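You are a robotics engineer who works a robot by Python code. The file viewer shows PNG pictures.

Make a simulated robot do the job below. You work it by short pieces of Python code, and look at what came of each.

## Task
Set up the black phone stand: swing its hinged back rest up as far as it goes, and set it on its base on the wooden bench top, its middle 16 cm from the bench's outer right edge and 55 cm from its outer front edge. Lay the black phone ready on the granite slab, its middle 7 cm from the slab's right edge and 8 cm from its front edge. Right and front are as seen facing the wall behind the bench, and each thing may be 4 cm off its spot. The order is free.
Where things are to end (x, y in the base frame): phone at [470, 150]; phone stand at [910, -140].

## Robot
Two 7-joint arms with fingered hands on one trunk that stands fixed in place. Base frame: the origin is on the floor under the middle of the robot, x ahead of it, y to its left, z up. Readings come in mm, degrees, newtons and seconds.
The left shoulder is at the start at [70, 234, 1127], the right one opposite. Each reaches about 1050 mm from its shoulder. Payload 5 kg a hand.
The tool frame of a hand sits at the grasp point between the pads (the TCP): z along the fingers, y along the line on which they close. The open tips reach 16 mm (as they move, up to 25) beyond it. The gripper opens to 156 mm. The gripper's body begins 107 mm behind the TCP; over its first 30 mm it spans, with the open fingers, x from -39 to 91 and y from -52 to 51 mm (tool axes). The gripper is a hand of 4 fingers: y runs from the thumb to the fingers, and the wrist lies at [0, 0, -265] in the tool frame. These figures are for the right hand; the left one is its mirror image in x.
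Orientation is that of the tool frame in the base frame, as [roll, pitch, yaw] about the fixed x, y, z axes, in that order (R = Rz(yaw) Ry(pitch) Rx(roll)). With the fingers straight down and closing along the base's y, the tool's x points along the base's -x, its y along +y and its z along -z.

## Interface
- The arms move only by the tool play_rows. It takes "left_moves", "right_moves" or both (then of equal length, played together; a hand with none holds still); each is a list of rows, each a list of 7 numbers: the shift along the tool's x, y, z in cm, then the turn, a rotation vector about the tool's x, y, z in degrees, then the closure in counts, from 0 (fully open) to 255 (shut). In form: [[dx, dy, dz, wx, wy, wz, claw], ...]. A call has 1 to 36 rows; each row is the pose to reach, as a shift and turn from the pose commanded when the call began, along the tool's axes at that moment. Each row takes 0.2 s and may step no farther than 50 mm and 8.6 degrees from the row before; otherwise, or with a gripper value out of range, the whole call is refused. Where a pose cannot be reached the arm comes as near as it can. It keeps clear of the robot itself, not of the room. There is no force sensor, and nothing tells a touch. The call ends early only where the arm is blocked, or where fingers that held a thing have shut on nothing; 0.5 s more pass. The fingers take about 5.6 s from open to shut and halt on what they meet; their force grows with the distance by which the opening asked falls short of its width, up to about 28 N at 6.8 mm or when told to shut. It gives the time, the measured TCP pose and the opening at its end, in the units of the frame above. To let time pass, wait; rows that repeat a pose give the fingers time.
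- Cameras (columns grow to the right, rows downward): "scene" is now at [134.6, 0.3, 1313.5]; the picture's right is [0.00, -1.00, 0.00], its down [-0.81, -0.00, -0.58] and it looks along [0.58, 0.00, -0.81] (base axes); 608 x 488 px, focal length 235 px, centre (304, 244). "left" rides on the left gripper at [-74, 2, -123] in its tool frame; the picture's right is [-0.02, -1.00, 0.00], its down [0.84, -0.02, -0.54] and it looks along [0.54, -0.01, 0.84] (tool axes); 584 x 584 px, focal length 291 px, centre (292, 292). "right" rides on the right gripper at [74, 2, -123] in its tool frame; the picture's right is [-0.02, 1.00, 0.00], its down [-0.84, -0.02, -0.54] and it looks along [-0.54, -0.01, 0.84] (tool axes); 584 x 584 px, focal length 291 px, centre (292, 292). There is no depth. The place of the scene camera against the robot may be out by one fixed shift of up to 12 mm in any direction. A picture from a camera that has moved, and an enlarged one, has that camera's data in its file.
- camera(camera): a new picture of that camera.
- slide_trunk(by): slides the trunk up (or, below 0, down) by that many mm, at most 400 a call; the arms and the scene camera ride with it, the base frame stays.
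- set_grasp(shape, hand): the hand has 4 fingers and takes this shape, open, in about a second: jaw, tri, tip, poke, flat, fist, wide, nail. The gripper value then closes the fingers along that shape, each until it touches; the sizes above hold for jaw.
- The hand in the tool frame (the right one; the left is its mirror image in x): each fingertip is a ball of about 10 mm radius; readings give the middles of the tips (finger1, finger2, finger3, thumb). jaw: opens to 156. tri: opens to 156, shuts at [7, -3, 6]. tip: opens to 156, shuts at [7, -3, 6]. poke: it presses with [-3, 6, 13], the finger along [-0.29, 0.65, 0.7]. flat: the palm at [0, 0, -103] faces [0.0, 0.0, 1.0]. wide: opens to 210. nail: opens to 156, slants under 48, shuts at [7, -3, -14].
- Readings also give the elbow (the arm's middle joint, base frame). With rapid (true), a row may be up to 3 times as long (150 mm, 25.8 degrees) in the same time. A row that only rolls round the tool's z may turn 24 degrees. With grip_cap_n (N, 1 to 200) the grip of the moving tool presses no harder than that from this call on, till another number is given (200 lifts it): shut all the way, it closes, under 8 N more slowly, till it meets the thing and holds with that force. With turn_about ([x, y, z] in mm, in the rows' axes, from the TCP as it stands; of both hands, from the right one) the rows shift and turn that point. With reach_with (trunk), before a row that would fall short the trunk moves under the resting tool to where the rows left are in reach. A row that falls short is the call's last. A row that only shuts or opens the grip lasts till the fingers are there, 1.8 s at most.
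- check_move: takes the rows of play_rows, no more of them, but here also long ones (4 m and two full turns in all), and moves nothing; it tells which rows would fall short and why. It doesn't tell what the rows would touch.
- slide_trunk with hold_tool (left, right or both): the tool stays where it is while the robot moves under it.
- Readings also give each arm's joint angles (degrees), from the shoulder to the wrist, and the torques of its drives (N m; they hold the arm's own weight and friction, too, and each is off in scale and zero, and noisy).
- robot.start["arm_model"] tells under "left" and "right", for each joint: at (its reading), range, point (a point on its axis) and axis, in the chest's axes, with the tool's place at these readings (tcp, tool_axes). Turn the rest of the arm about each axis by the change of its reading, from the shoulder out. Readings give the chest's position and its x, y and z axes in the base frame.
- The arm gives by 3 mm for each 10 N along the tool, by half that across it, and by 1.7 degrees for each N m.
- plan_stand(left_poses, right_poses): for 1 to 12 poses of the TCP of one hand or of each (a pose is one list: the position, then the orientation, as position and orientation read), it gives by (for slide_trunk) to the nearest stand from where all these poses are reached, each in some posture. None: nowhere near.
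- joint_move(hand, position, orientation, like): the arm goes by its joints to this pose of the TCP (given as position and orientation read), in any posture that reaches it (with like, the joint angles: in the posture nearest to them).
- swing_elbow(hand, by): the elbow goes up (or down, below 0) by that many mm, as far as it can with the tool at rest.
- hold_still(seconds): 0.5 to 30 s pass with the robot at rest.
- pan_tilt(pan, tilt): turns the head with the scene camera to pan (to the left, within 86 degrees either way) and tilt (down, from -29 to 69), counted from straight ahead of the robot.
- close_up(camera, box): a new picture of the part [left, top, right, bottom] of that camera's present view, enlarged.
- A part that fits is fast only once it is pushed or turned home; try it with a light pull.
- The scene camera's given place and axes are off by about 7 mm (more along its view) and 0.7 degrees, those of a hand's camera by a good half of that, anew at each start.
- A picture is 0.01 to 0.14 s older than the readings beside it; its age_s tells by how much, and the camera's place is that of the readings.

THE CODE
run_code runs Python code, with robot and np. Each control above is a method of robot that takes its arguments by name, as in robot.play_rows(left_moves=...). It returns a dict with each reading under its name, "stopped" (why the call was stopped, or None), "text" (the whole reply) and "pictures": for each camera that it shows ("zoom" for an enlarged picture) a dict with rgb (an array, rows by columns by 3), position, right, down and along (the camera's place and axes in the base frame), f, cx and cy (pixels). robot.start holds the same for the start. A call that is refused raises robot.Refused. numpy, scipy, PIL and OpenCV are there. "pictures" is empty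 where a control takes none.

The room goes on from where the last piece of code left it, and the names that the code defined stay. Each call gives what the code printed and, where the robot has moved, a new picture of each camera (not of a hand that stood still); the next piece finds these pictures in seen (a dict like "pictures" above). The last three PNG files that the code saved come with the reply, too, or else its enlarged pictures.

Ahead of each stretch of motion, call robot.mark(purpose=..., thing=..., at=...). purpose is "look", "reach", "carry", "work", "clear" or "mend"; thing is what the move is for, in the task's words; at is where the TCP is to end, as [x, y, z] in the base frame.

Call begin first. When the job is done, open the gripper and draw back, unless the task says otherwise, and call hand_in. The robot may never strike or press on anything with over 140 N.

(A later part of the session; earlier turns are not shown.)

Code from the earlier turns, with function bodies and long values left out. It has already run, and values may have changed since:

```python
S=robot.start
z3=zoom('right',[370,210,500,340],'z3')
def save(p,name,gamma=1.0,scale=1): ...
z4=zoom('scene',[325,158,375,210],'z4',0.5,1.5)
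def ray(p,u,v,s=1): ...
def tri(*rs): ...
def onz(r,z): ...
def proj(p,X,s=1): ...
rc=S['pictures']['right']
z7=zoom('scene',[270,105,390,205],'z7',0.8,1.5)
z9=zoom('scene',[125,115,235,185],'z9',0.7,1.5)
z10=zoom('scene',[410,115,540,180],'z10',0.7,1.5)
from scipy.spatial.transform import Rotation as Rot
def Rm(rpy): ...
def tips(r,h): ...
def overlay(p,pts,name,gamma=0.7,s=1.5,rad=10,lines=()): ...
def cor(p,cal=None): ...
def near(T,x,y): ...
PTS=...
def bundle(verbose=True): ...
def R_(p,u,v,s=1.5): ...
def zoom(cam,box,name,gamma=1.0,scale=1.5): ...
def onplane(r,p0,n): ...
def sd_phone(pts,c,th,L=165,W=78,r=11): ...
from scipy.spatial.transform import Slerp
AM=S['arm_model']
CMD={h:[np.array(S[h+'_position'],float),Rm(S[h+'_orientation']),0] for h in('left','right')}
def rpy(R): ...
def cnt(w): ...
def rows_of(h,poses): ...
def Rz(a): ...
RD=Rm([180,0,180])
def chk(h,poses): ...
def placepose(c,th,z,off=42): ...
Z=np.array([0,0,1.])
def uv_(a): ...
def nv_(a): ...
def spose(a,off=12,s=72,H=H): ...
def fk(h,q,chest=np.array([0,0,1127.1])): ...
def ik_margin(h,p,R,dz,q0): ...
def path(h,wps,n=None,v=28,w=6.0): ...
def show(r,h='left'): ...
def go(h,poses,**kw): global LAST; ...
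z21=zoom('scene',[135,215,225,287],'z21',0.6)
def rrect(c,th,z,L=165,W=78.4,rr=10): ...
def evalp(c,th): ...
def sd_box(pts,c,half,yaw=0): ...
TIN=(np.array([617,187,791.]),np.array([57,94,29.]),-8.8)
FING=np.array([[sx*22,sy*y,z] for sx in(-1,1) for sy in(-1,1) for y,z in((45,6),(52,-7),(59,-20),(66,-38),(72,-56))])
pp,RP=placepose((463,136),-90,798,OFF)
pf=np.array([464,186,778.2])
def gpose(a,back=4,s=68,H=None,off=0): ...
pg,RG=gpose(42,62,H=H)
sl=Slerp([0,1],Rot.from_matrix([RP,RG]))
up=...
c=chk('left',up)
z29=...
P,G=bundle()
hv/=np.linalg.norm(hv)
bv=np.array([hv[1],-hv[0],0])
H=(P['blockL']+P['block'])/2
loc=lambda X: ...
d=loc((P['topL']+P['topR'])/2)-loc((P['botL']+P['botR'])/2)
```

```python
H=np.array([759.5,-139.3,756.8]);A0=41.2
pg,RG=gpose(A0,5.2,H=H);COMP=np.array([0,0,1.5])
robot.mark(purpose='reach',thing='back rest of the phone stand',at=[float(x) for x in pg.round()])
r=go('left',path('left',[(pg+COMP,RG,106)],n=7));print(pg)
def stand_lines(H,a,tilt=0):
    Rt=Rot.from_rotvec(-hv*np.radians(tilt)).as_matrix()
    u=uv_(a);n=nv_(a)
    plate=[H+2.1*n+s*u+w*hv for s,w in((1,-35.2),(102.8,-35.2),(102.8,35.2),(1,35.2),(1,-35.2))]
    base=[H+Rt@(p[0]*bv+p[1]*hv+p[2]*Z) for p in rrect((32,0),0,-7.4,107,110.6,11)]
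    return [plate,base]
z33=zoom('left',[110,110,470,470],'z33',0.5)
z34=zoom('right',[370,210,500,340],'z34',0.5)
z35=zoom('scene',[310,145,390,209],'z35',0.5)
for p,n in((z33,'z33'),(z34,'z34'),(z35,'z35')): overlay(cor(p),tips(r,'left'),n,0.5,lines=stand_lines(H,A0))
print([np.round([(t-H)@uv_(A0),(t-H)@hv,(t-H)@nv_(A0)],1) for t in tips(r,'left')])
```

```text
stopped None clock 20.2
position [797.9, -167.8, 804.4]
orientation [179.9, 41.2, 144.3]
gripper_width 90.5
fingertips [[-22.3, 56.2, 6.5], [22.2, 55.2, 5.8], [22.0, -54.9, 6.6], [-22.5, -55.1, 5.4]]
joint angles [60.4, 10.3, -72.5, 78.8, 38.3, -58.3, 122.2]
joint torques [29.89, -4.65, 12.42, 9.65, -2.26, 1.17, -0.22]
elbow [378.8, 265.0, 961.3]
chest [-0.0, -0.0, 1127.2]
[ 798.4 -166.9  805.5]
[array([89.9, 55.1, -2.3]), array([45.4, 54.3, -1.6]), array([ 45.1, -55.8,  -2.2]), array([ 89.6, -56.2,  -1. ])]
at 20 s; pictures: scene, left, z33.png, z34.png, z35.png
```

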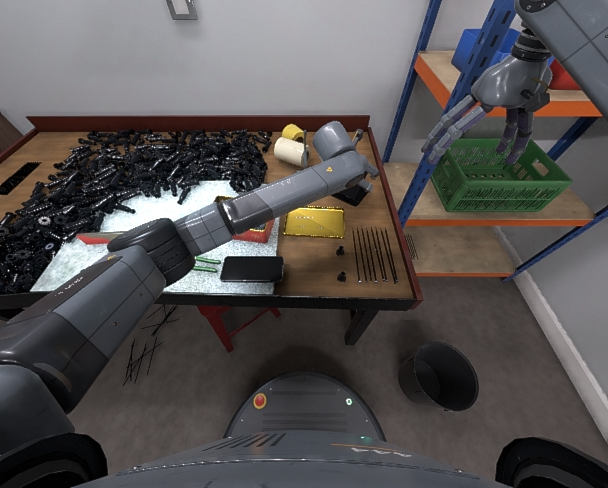

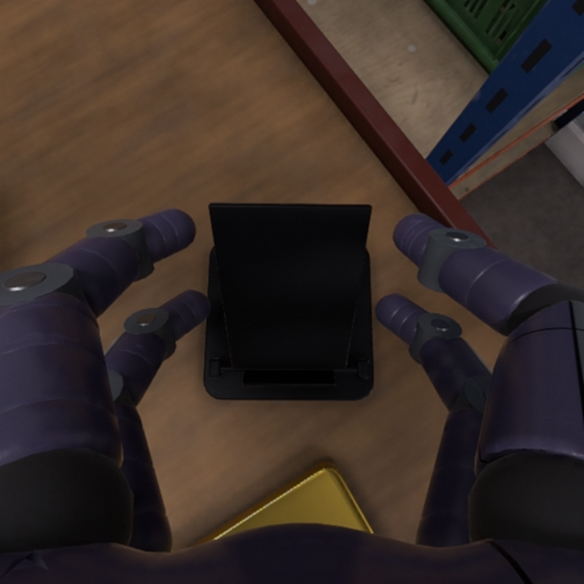

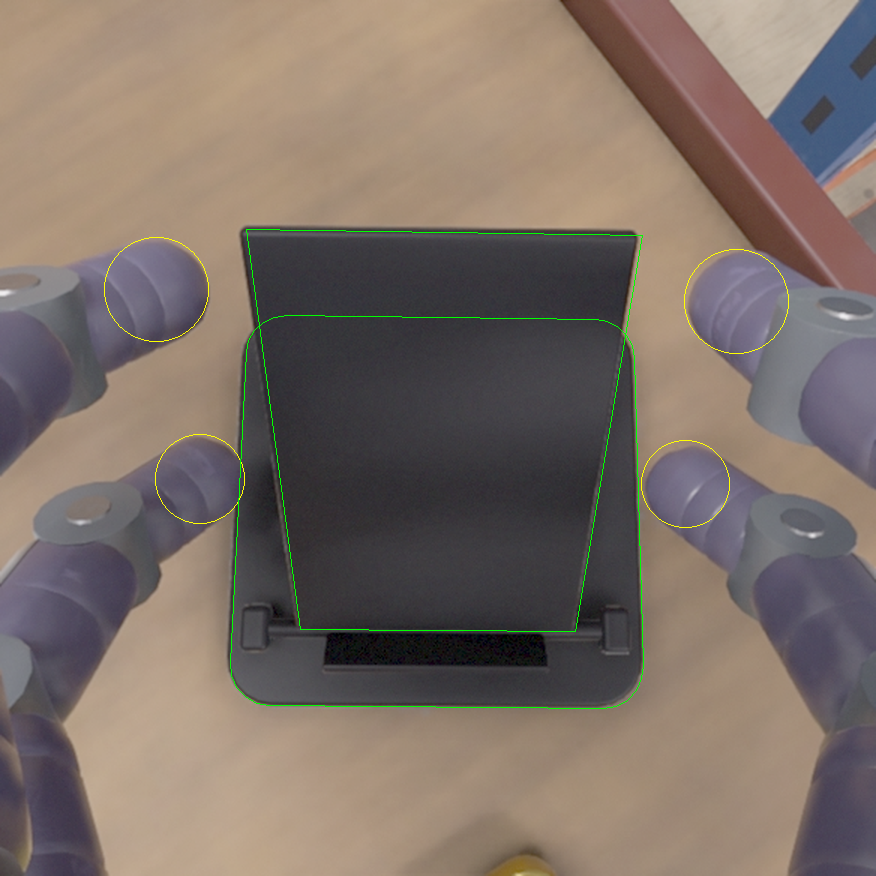

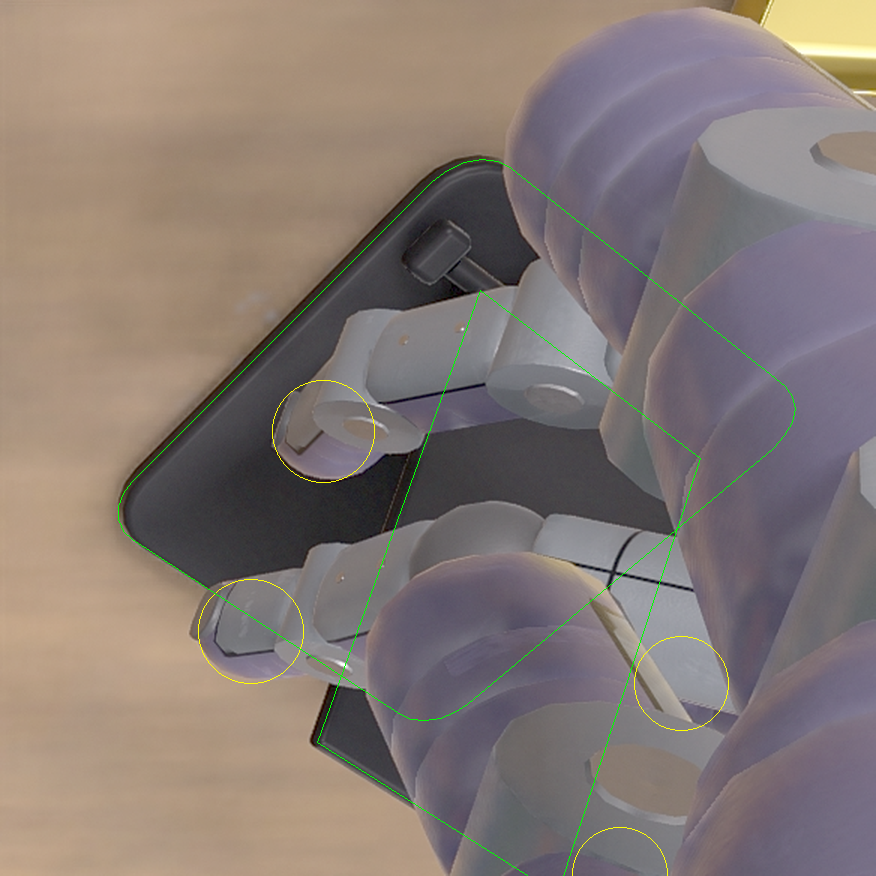

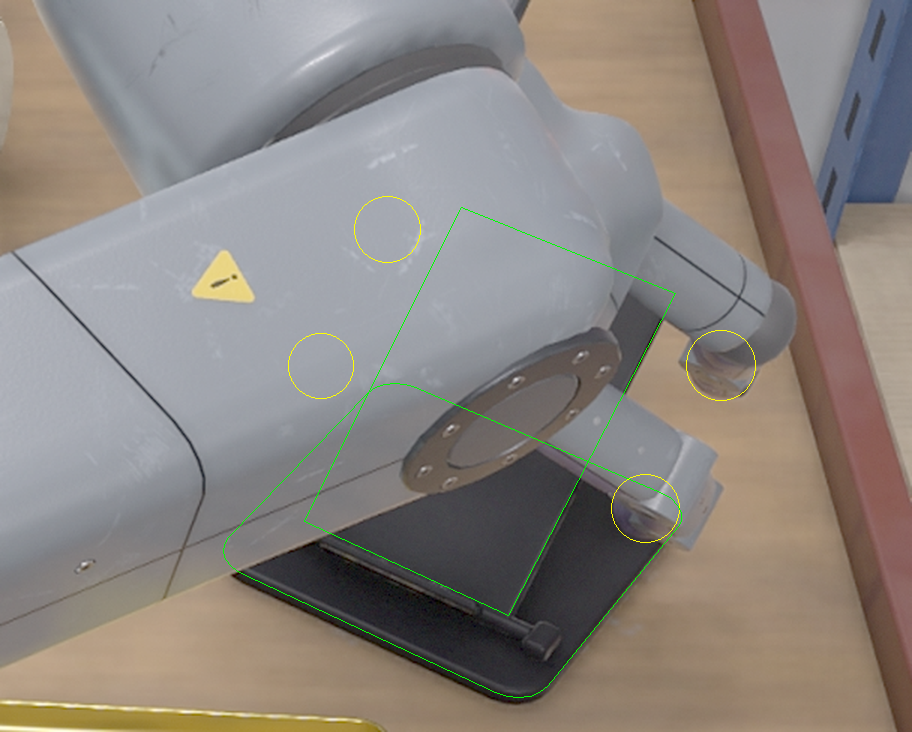

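```python
pc=pg+COMP+0.8*nv_(A0)+1.0*hv
r=go('left',[(pc,RG,115),(pc,RG,166)],grip_cap_n=24)
def views(a,H=H,tilt=0,tag='v'):
    A=zoom('left',[110,110,470,470],tag+'1',0.5)
    B=zoom('right',[370,210,500,340],tag+'2',0.5)
    C=zoom('scene',[310,145,390,209],tag+'3',0.5)
    for p,n in((A,tag+'1'),(B,tag+'2'),(C,tag+'3')): overlay(cor(p),[],n,0.5,lines=stand_lines(H,a,tilt))
    return A,B,C
V0=views(A0)
```

```text
stopped None clock 21.5
position [798.3, -166.0, 805.0]
orientation [180.0, 41.4, 144.4]
gripper_width 65.0
fingertips [[-22.0, 42.7, 5.6], [22.6, 43.0, 6.3], [22.0, -41.7, 5.6], [-22.2, -41.9, 5.9]]
joint angles [60.4, 10.3, -72.4, 78.7, 38.4, -58.2, 122.1]
joint torques [30.62, -6.26, 13.18, 9.69, -2.34, 1.09, -0.21]
elbow [380.7, 264.4, 963.5]
chest [-0.0, -0.0, 1127.1]
at 22 s; pictures: scene, left, v1.png, v2.png, v3.png
```

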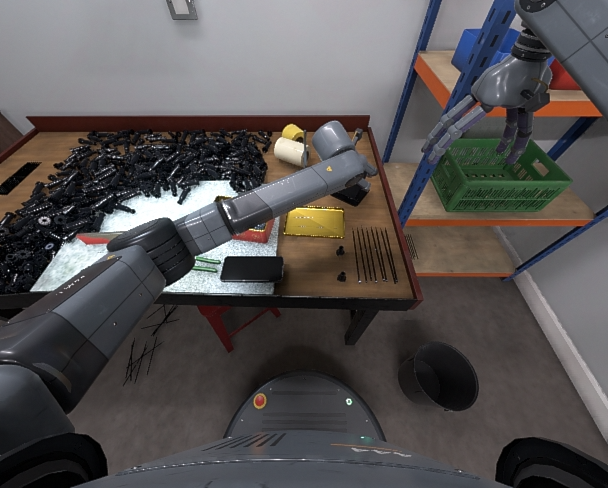

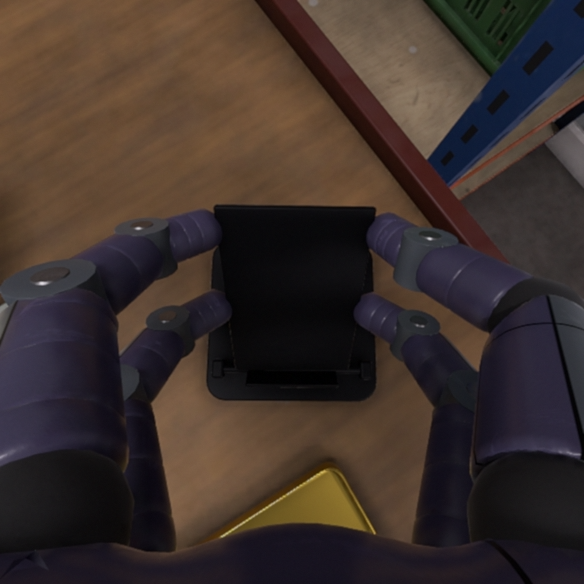

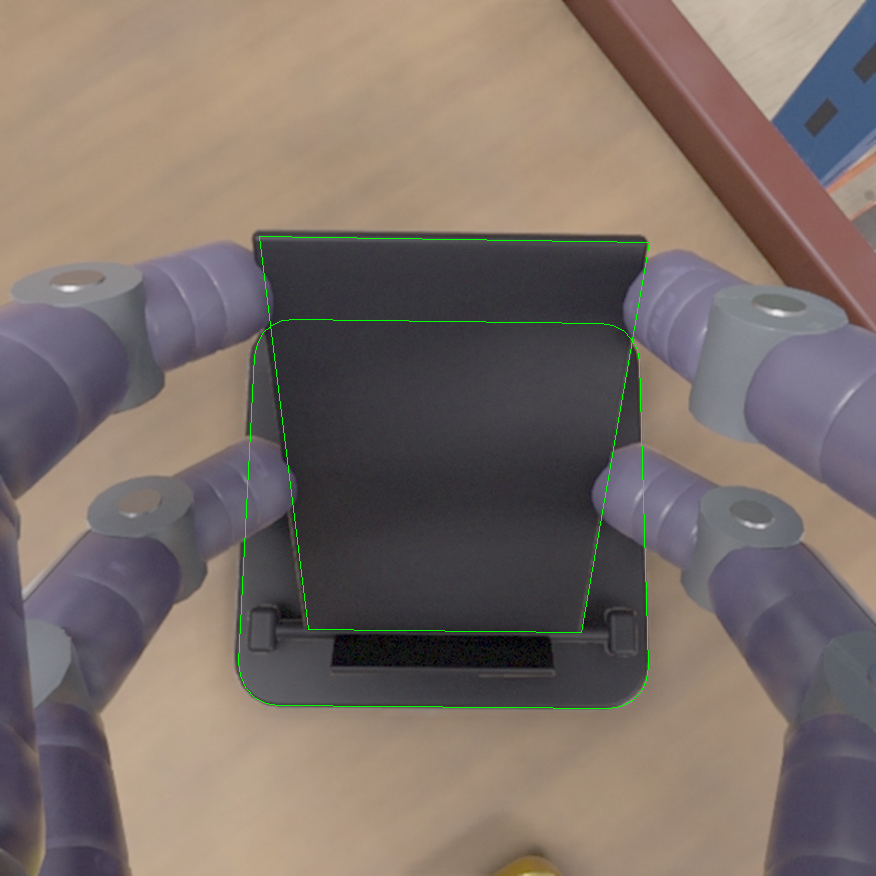

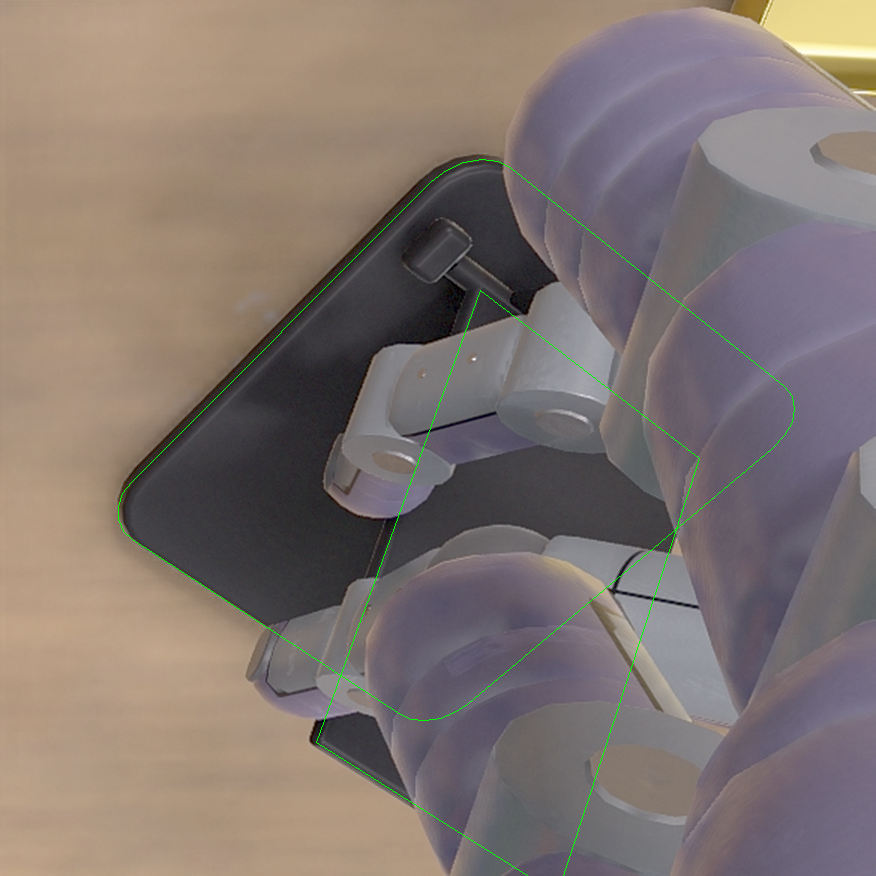

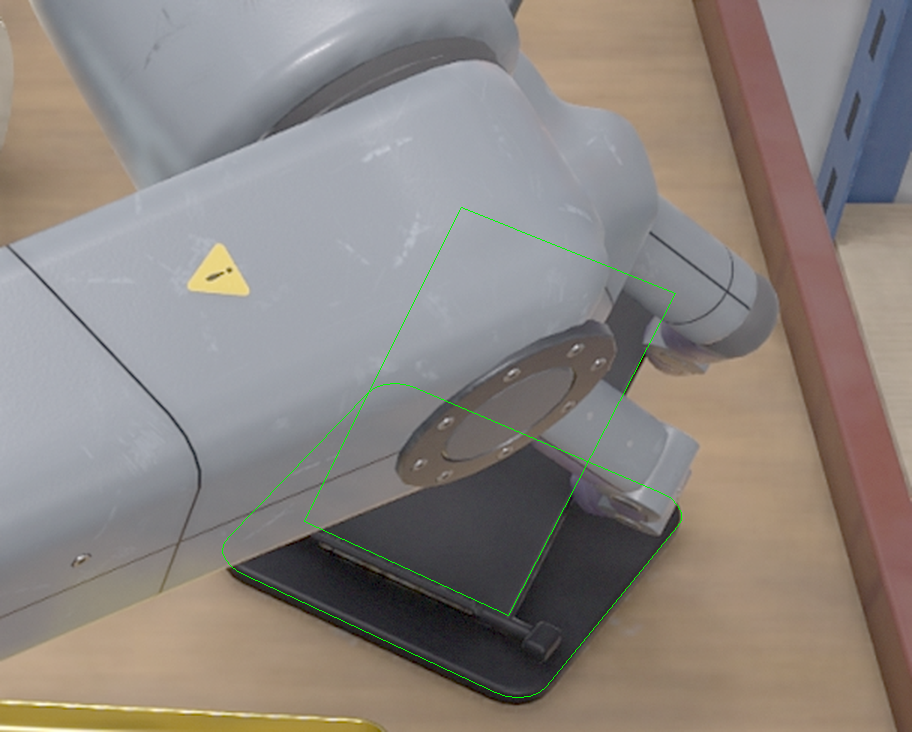

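```python
def swing(a,dz=0,shift=np.zeros(3)):
    Rt=Rot.from_rotvec(-hv*np.radians(a-A0)).as_matrix()
    return H+COMP+Rt@(pc-H-COMP)+[0,0,dz]+shift,Rt@RG,166
print(swing(62)[0],gpose(62,6,H=H)[0],rpy(swing(62)[1]))
robot.mark(purpose='work',thing='back rest of the phone stand',at=[float(x) for x in swing(75)[0].round()])
r=go('left',[swing(a,-0.7) for a in (42.5,45,48,51,54,57,60,62)])
V1=views(62)
```

```text
[ 781.8 -153.9  821.2] [ 781.2 -154.7  819.7] [180.   62.  144.6]
stopped None clock 23.4
position [781.2, -154.8, 821.4]
orientation [179.4, 61.4, 144.0]
gripper_width 64.9
fingertips [[-22.0, 42.7, 5.6], [22.6, 43.0, 6.3], [22.0, -41.7, 5.6], [-22.2, -41.9, 5.9]]
joint angles [48.6, 19.5, -71.1, 90.5, 12.3, -41.0, 135.6]
joint torques [22.8, -4.02, 10.03, 9.77, -1.51, 0.88, -0.25]
elbow [333.2, 319.8, 908.3]
chest [-0.6, -0.2, 1127.6]
at 23 s; pictures: scene, left, v1.png, v2.png, v3.png
```

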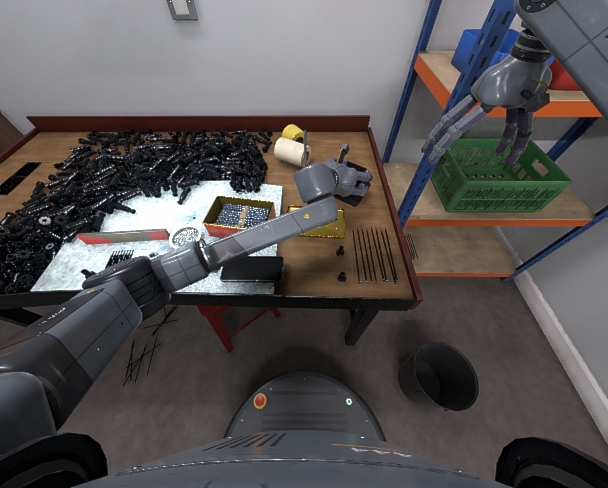

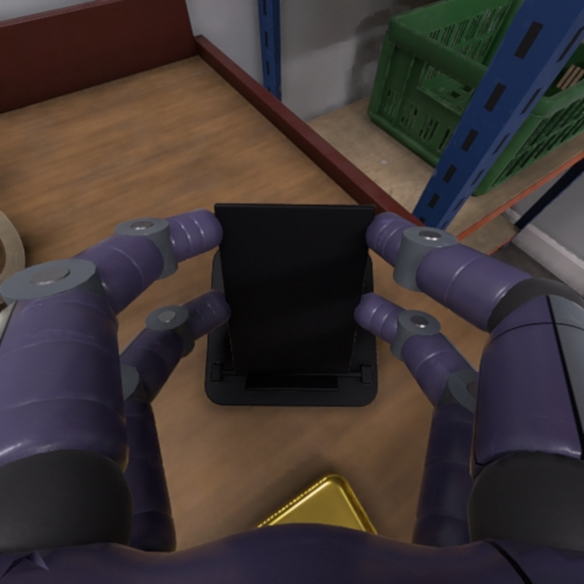

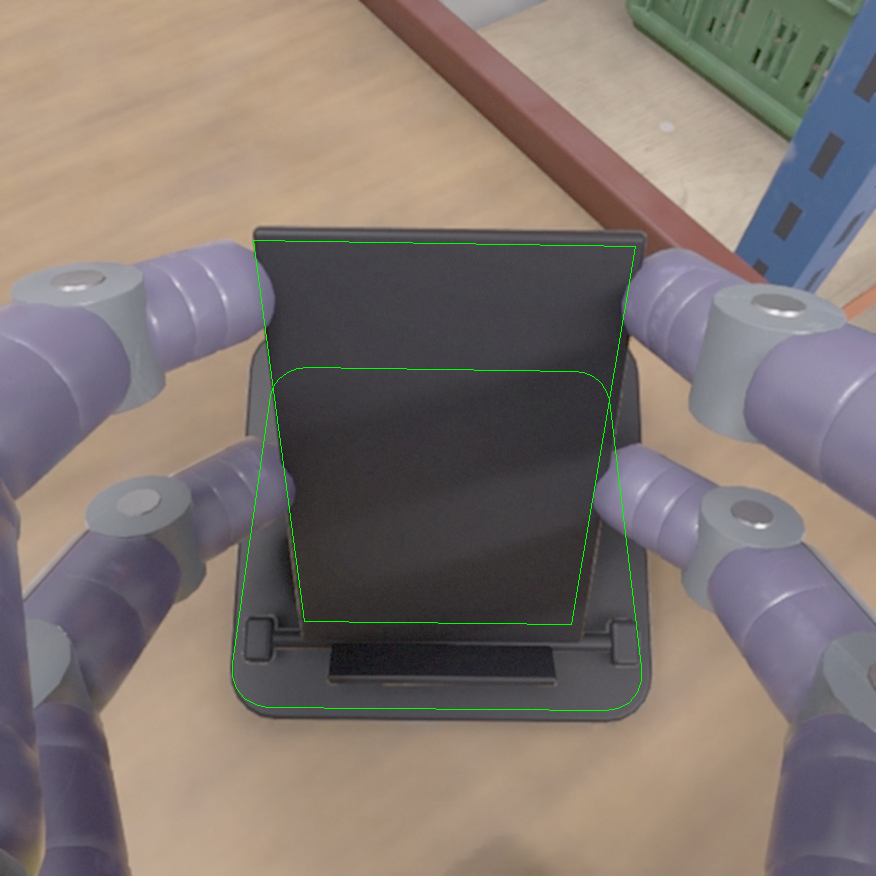

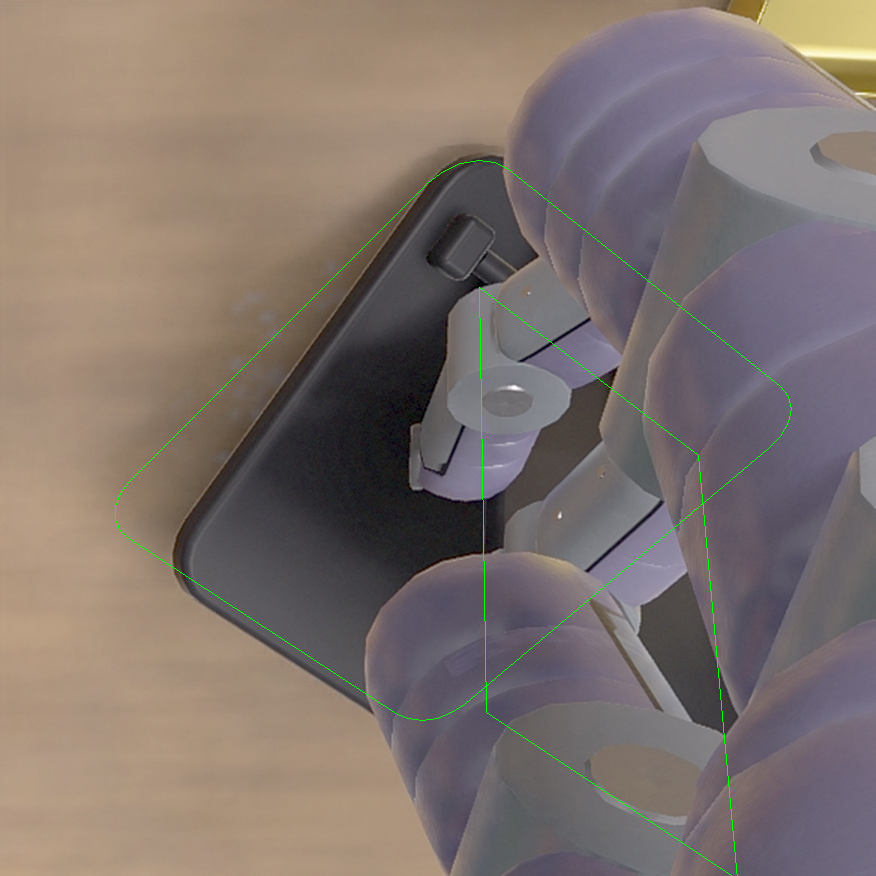

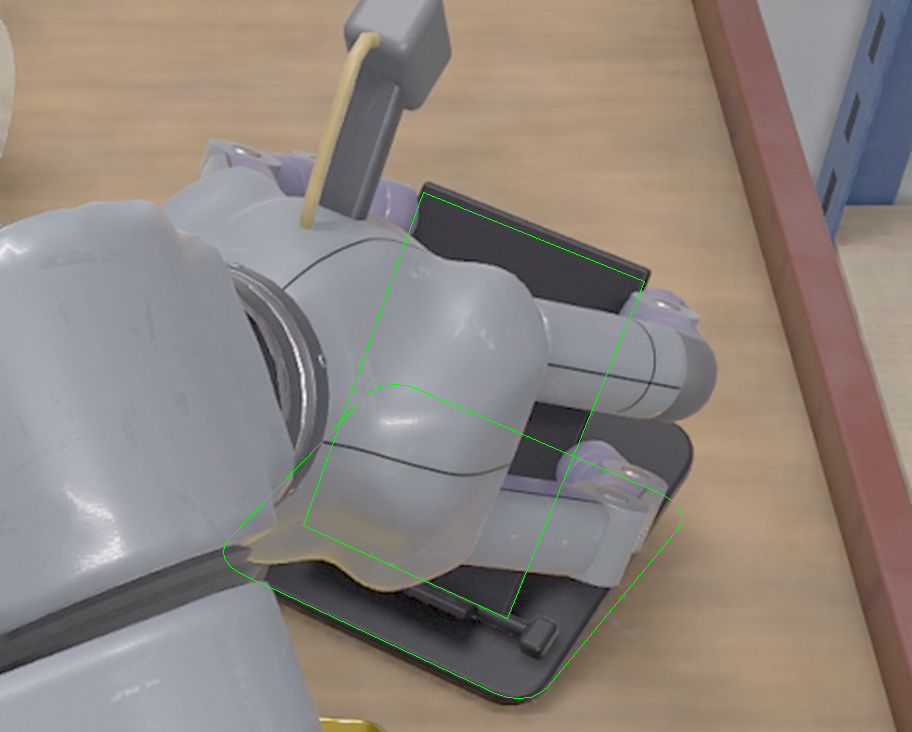

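```python
A,B,C=V1
blkR,e=tri(R_(A,624,641),R_(B,464,247),R_(C,539,632));print(blkR,e)
A_,B_,C_=V0
blkR0,e=tri(R_(A_,623,631),R_(B_,438,251),R_(C_,542,636));print(blkR0,e)
loc=lambda X:np.array([(X-H)@bv,(X-H)@hv,X[2]-H[2]])
print('hinge shift',loc(blkR)-loc(blkR0))
tR,e=tri(R_(A,646,237),R_(C,648,274));tL,e2=tri(R_(A,254,234),R_(C,426,187));print(loc(tR),loc(tL),e,e2)
H1=H+blkR-blkR0
d=loc((tR+tL)/2)-loc(H1);a1=np.degrees(np.arctan2(d[2],d[0]))-1.2;print(a1,np.linalg.norm(d))
for p,n in((A,'v1'),(B,'v2'),(C,'v3')): overlay(cor(p),[],n,0.5,lines=stand_lines(H1,a1,17))
def axes(h,q):
    m=AM[h];R=np.eye(3);out=[]
    for i in range(7):
        a=np.array(m['axis'][i]);out.append(R@a)
        R=R@Rot.from_rotvec(a/np.linalg.norm(a)*np.radians(q[i]-m['at'][i])).as_matrix()
    return np.array(out)
for q,tq in(([60.3,16.8,-71.2,90.6,38.6,-62.9,125.0],[28.24,-4.4,13.14,9.17,-2.28,1.16,-0.26]),([60.4,10.3,-72.4,78.7,38.4,-58.2,122.1],[30.62,-6.26,13.18,9.69,-2.34,1.09,-0.21]),(r['left_joint angles'],r['left_joint torques'])):
    print(np.round(axes('left',q)@np.array([bv,hv,Z]).T,2).tolist())
```

```text
[ 727.  -174.6  763.3] [0.4, 0.4, 0.4]
[ 731.7 -177.1  756.7] [0.4, 0.8, 0.5]
hinge shift [-5.3 -0.7  6.6]
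[ 45.2 -36.   95.3] [45.3 34.3 94.5] [0.0, 0.0] [0.1, 0.1]
58.97190687694119 101.71648830852865
[[0.58, -0.82, 0.0], [0.4, 0.29, 0.87], [-0.51, -0.72, 0.47], [-0.14, -0.48, -0.87], [-0.84, 0.52, -0.15], [-0.43, -0.82, -0.38], [-0.67, 0.0, 0.74]]
[[0.58, -0.82, 0.0], [0.4, 0.29, 0.87], [-0.59, -0.64, 0.49], [-0.17, -0.49, -0.86], [-0.89, 0.46, -0.08], [-0.4, -0.85, -0.35], [-0.66, 0.0, 0.75]]
[[0.58, -0.82, 0.0], [0.54, 0.38, 0.75], [-0.38, -0.68, 0.62], [-0.27, -0.56, -0.78], [-0.88, 0.47, -0.04], [-0.34, -0.7, -0.63], [-0.88, 0.0, 0.48]]
at 23 s; pictures: v1.png, v2.png, v3.png
```

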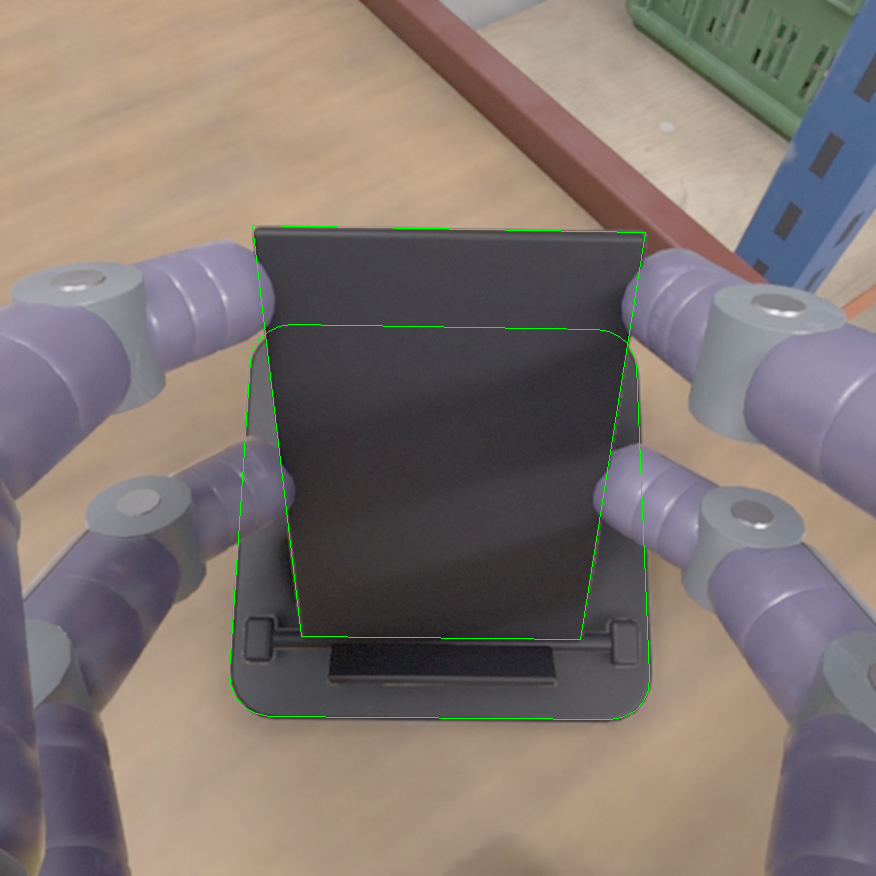

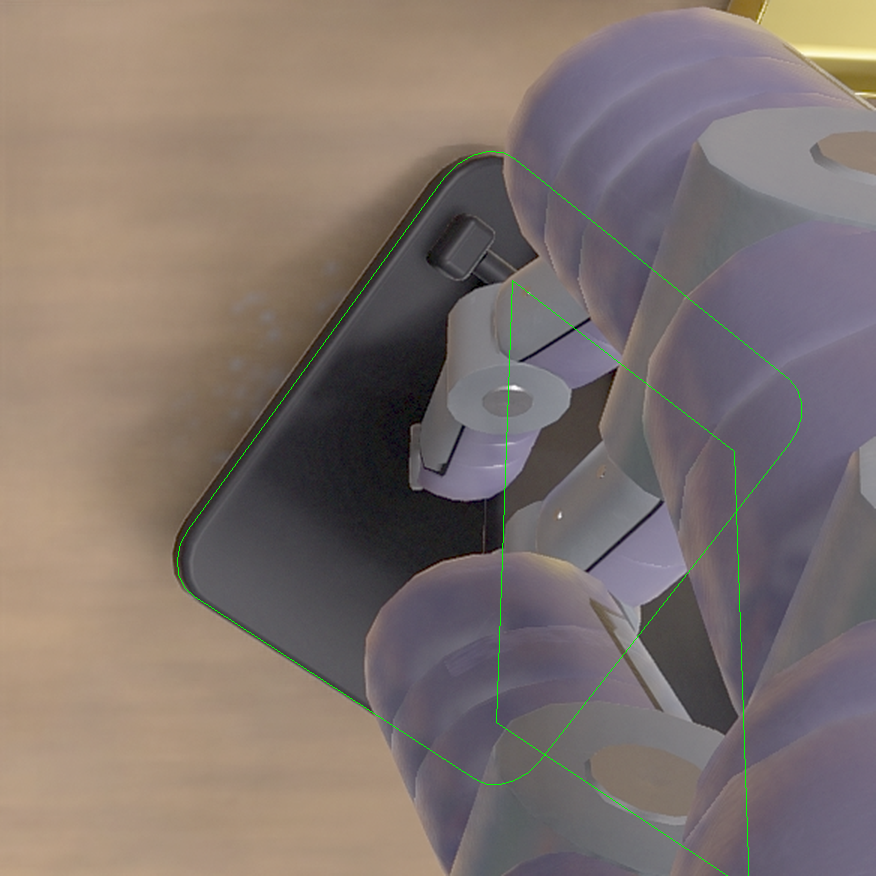

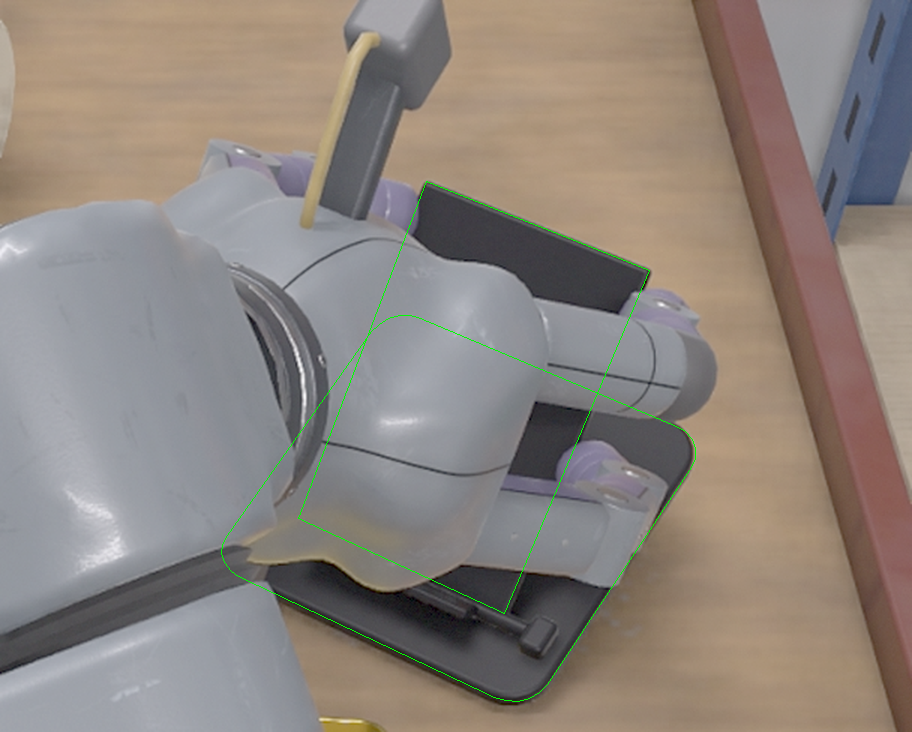

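```python
def tool(X,pos,ori): return (X-np.array(pos))@Rm(ori)
for n,uv,x in(('Lmid',(93,320),639),('Ldist',(128,440),639),('Lbase',(137,120),651.4),('Rmid',(615,322),639),('Rdist',(705,443),639),('Rbase',(420,122),651.4)):
    print(n,tool(onplane(R_(z9,*uv),[x,0,0],[1,0,0]),S['left_position'],S['left_orientation']))
for n,uv,x in(('Lmid',(12,305),477.3),('Ldist',(124,397),477.3),('Rmid',(557,305),477.3),('Rdist',(603,397),477.3),('Rbase',(355,135),489.6)):
    print(n,tool(onplane(R_(z21,*uv),[x,0,0],[1,0,0]),[511.7,342.8,795],[-179.9,-0.1,180]))
# shelf post edges
for uv in((325,760),(405,760),(428,760),(385,470),(418,470)): print(uv,onplane(R_(rc,*uv),[815,0,0],[1,0,0]))
for uv in((414,281),(430,281)): print(uv,onz(R_(rc,*uv),0))
for uv in((0,620),(40,730),(270,0)): print(uv,onplane(R_(z10,*uv),[815,0,0],[1,0,0]))
print('rail',tri(R_(z7,757,162),R_(rc,497,662)))
```

```text
Lmid [ 34.1  69.8 -60.9]
Ldist [ 34.1  81.6 -23.7]
Lbase [  21.7   35.7 -108.4]
Rmid [ 34.1 -72.7 -59.9]
Rdist [ 34.1 -84.8 -22.4]
Rbase [  21.7  -36.9 -107.6]
Lmid [ 34.5  64.3 -58.1]
Ldist [ 34.4  59.3 -18.2]
Rmid [ 34.5 -67.  -58.7]
Rdist [ 34.4 -62.6 -18.9]
Rbase [  22.3  -37.2 -107.1]
(325, 760) [ 815.  -431.2 1025.9]
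(405, 760) [ 815.  -391.2 1026.4]
(428, 760) [ 815.  -379.7 1026.5]
(385, 470) [ 815.  -424.5  786.3]
(418, 470) [ 815.  -392.7  787.4]
(414, 281) [ 822.8 -429.5    0. ]
(430, 281) [ 823.6 -389.8    0. ]
(0, 620) [ 815.  -373.   760.2]
(40, 730) [ 815.  -421.6  684.9]
(270, 0) [ 815.  -369.  1046.2]
rail (array([1191.2, -294. ,  763.7]), [2.1, 2.1])
at 23 s; pictures: none, as the robot has not moved
```

```python
def hand_sph(hand,w):
    ty=w/2+10
    mid=[np.interp(ty,[10,45,88],[50,66,71]),np.interp(ty,[10,45,88],[-50,-58,-60])]
    dis=[np.interp(ty,[10,45,88],[32,61,83]),np.interp(ty,[10,45,88],[-13,-19,-23])]
    out=[]
    for sx,sy in((1,1),(-1,1),(-1,-1),(1,-1)): out.append([sx*22,sy*ty,6.2,10])
    for sx in(1,-1):
        for sy in(1,-1):
            J=np.array([[ty,6.2,10],[*dis,13],[*mid,14],[36,-107,15]])
            for a,b in zip(J[:-1],J[1:]):
                for t in np.linspace(0.2,1,5):
                    q=a+(b-a)*t;out.append([sx*22,sy*q[0],q[1],q[2]])
            out.append([sx*19,sy*33,-128,23])
    for z,rr in((-140,40),(-165,42),(-190,45),(-215,52),(-240,55),(-265,58)): out.append([0,0,z,rr])
    s=1 if hand=='right' else -1
    out+=[[s*76,2,-124,19],[s*55,2,-132,14]]
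    return np.array(out,float)
def place(S_,p,R): return np.c_[p+S_[:,:3]@R.T,S_[:,3]]
def gap(A,B): return (np.linalg.norm(A[:,None,:3]-B[None,:,:3],axis=2)-A[:,None,3]-B[None,:,3]).min()
def plate_sph(H,a): return np.array([[*(H+s*uv_(a)+w*hv),3] for s in np.linspace(30,101,8) for w in np.linspace(-33,33,8)])
LS=hand_sph('left',65)
def obst(a,Hh=H,ap=None): return np.vstack([place(LS,*swing(a)[:2]),plate_sph(Hh,ap or a)])
BZ=745.4
def ball(bp,hh,tilt):
    t=np.radians(tilt);x,z=bp+20.6,5.9+10
    return H+(-20.6+x*np.cos(t)-z*np.sin(t))*bv+hh*hv+(-11.4+x*np.sin(t)+z*np.cos(t))*Z
O1=obst(62,H1,59);O2=obst(62);O3=obst(85)
def env(Sx,i):
    m=np.ones(len(Sx),bool);m[i]=False;Q=Sx[m]
    bench=(sd_box(Q[:,:3],[790,300,BZ-50],np.array([410,597,50]))-Q[:,3]).min()
    rail=(sd_box(Q[:,:3],[790,-286,745],np.array([410,11,20]))-Q[:,3]).min()
    post=(sd_box(Q[:,:3],[1015,-790,1000],np.array([200,400,1000]))-Q[:,3]).min()
    return bench,rail,post
def ev(x,i,w):
    R=Rot.from_rotvec(x[:3],degrees=True).as_matrix()@RD;RS=hand_sph('right',w)
    p1=ball(x[3],x[4],17)-R@RS[i,:3];p2=ball(x[3],x[4],0)-R@RS[i,:3]
    S1=place(RS,p1,R);S2=place(RS,p2,R)
    reach=np.linalg.norm(p2-265*R[:,2]-[70,-234,1127])
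    return dict(g1=gap(S1,O1),g2=gap(S2,O2),g3=gap(S2,O3),env=env(S2,i),reach=reach,p=p2,R=R)
from scipy.optimize import minimize
def cost(x,i,w):
    e=ev(x,i,w);h=lambda v:max(0,v)**2
    return h(16-e['g1'])+h(16-e['g2'])+h(16-e['g3'])+4*h(7-e['env'][0])+h(15-e['env'][1])+h(40-e['env'][2])+h(e['reach']-735)+0.004*np.sum(x[:3]**2)+5*h(x[3]-75)+5*h(-42-x[4])
for w in(156,0):
    for i in(0,1):
        best=min((minimize(cost,np.array(x0,float),args=(i,w),method='Nelder-Mead',options=dict(maxiter=600)) for x0 in([5,5,-35,74,-38],[30,5,-20,74,-38],[30,-5,20,74,-38])),key=lambda o:o.fun)
        e=ev(best.x,i,w);print(w,i,round(best.fun,1),best.x,{k:np.round(v,1) for k,v in e.items() if k!='R'},np.round(e['R'][:,2],2).tolist())
```

```text
156 0 6.5 [ 30.9  -9.8 -23.7  65.4 -40.2] {'g1': np.float64(15.8), 'g2': np.float64(28.9), 'g3': np.float64(46.3), 'env': array([ 8.1, 21.7, 40. ]), 'reach': np.float64(687.3), 'p': array([ 778.2, -290.7,  721.1])} [0.26, 0.46, -0.85]
156 1 172.6 [ 50.7  -3.   -6.5  44.4 -42.5] {'g1': np.float64(4.0), 'g2': np.float64(20.6), 'g3': np.float64(25.5), 'env': array([ 5.9, 11.5, 39.6]), 'reach': np.float64(734.4), 'p': array([ 741.9, -257.1,  697.1])} [0.09, 0.77, -0.63]
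0 0 172.5 [  2.8  -1.3 -49.9  73.8 -23.4] {'g1': np.float64(10.9), 'g2': np.float64(14.1), 'g3': np.float64(12.7), 'env': array([ 4.9,  5.3, 99.2]), 'reach': np.float64(738.1), 'p': array([ 812.3, -224.6,  767. ])} [0.04, 0.03, -1.0]
0 1 1453.7 [  2.2   5.9 -44.   70.1 -42.4] {'g1': np.float64(-11.1), 'g2': np.float64(-10.4), 'g3': np.float64(13.6), 'env': array([  5.9,  19.8, 107.5]), 'reach': np.float64(726.9), 'p': array([ 769.9, -206.9,  769.8])} [-0.08, 0.07, -0.99]
at 23 s; pictures: none, as the robot has not moved
```

```python
def cost(x,i,w):
    e=ev(x,i,w);h=lambda v:max(0,v)**2
    return h(22-e['g1'])+4*h(8-e['env'][0])+h(25-e['env'][1])+h(45-e['env'][2])+0.004*np.sum(x[:3]**2)+2*(x[3]-70)**2+2*(x[4]+39)**2
o=minimize(cost,[30,-10,-24,70,-39],args=(0,156),method='Nelder-Mead',options=dict(maxiter=1500));xr=o.x
e=ev(xr,0,156);print(xr,{k:np.round(v,1) for k,v in e.items() if k!='R'})
RR=e['R'];RS=hand_sph('right',156);TIP=np.array([22,87.5,6.2])
def rpose(tilt,dz=0): return ball(xr[3],xr[4],tilt)-RR@TIP+[0,0,dz]
sl=Slerp([0,1],Rot.from_matrix([CMD['right'][1],RR]))
pre=rpose(17,14)-4*hv
ap=path('right',[(rpose(17,70)-45*hv-8*bv,sl(.9).as_matrix(),0),(pre,RR,0)],n=15)
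for p,R,c in ap:
    Sx=place(RS,p,R);print(p,round(gap(Sx,O1)),np.round(env(Sx,0)),loc(Sx[0,:3]))
_=chk('right',ap+[(rpose(0,-4),RR,0)])
_=chk('left',[swing(a) for a in (68,74,80,86,92)])
```

```text
[ 31.8 -20.3 -28.8  69.4 -39.8] {'g1': np.float64(16.3), 'g2': np.float64(28.7), 'g3': np.float64(45.9), 'env': array([ 9.4, 21.2, 44.2]), 'reach': np.float64(642.7), 'p': array([ 777.2, -291. ,  719.4])}
[ 639.1 -374.6  995. ] 144 [234. 215. 120.] [ -30.2 -201.9  232.8]
[ 644.1 -372.9  986. ] 137 [229. 209. 121.] [ -25.2 -195.3  226.4]
[ 652.3 -369.8  971.1] 126 [220. 200. 123.] [ -17.1 -184.7  215.9]
[ 663.6 -364.8  950.8] 113 [207. 188. 125.] [  -6.5 -170.5  201.5]
[ 675.6 -358.8  929. ] 96 [192. 172. 118.] [   4.4 -155.9  185.9]
[ 687.5 -352.1  907.4] 78 [168. 155. 111.] [  14.4 -141.9  170. ]
[ 699.2 -344.9  886.1] 62 [142. 130. 105.] [  23.6 -128.2  153.7]
[ 710.8 -337.2  864.8] 47 [117. 106.  98.] [  32.1 -114.8  137. ]
[ 722.3 -329.2  843.8] 32 [94. 86. 89.] [  39.7 -101.5  119.8]
[ 733.7 -320.8  822.8] 18 [74. 71. 79.] [ 46.6 -88.3 101.9]
[ 745.  -311.9  802.1] 11 [59. 59. 69.] [ 52.5 -74.8  83.7]
[ 755.2 -302.3  783.3] 8 [47. 47. 61.] [ 56.7 -61.4  66.7]
[ 762.4 -294.9  769.9] 9 [39. 41. 56.] [ 59.1 -51.4  54.3]
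[ 766.7 -290.4  761.9] 9 [34. 38. 54.] [ 60.3 -45.3  46.9]
[ 768.1 -289.   759.3] 9 [32. 36. 53.] [ 60.7 -43.4  44.4]
every row is in reach
right fingertips at the last pose, as now bent (base frame): [[793.0, -213.0, 757.0], [829.0, -236.0, 765.0], [768.0, -364.0, 665.0], [731.0, -340.0, 657.0]]
every row is in reach
left fingertips at the last pose, as now bent (base frame): [[782.0, -102.0, 847.0], [783.0, -103.0, 803.0], [734.0, -173.0, 803.0], [733.0, -172.0, 846.0]]
at 23 s; pictures: scene
```

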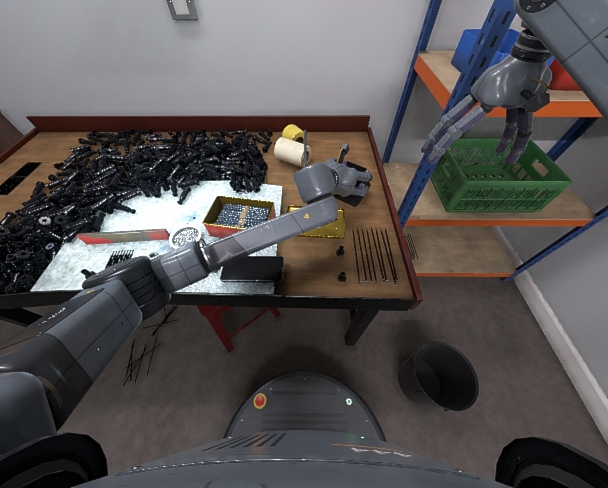

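```python
xr[3]=72
pre=rpose(17,8)-2*hv
ap=path('right',[(rpose(17,48)-58*hv+2*bv,sl(.9).as_matrix(),0),(pre,RR,0)],n=16)
print(min(gap(place(RS,p,R),O1) for p,R,c in ap),np.min([env(place(RS,p,R),0) for p,R,c in ap],axis=0))
robot.mark(purpose='reach',thing='base of the phone stand',at=[float(x) for x in rpose(17).round()])
r=go('right',ap);print(pre,loc(tips(r,'right')[0]),loc(ball(xr[3],xr[4],17)))
def views(a,H=H,tilt=0,tag='v',rb=[250,120,584,454],sb=[310,145,410,225],pts=[]):
    A=zoom('left',[110,110,470,470],tag+'1',0.5)
    B=zoom('right',rb,tag+'2',0.5)
    C=zoom('scene',sb,tag+'3',0.5)
    for p,n in((A,tag+'1'),(B,tag+'2'),(C,tag+'3')): overlay(cor(p),pts,n,0.5,lines=stand_lines(H,a,tilt))
    return A,B,C
V2=views(59,H1,17,pts=tips(r,'right')[:2])
```

```text
11.969122561124415 [32.1 37.3 50.5]
stopped None clock 27.0
position [772.2, -289.1, 752.9]
orientation [144.3, 10.4, 146.7]
gripper_width 156.0
fingertips [[22.0, 87.1, 6.2], [-21.2, 86.6, 5.7], [-22.3, -87.3, 6.4], [22.4, -86.8, 5.8]]
joint angles [47.1, 57.5, -54.3, 93.3, 78.6, -53.2, -34.6]
joint torques [23.15, 9.33, 14.9, 5.06, -1.01, 1.0, 0.24]
elbow [237.5, -518.7, 997.0]
chest [-0.6, -0.2, 1126.6]
[ 771.3 -288.8  754.1] [ 64.5 -41.6  37.2] [ 63.3 -39.8  30.9]
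at 27 s; pictures: scene, right, v1.png, v2.png, v3.png
```

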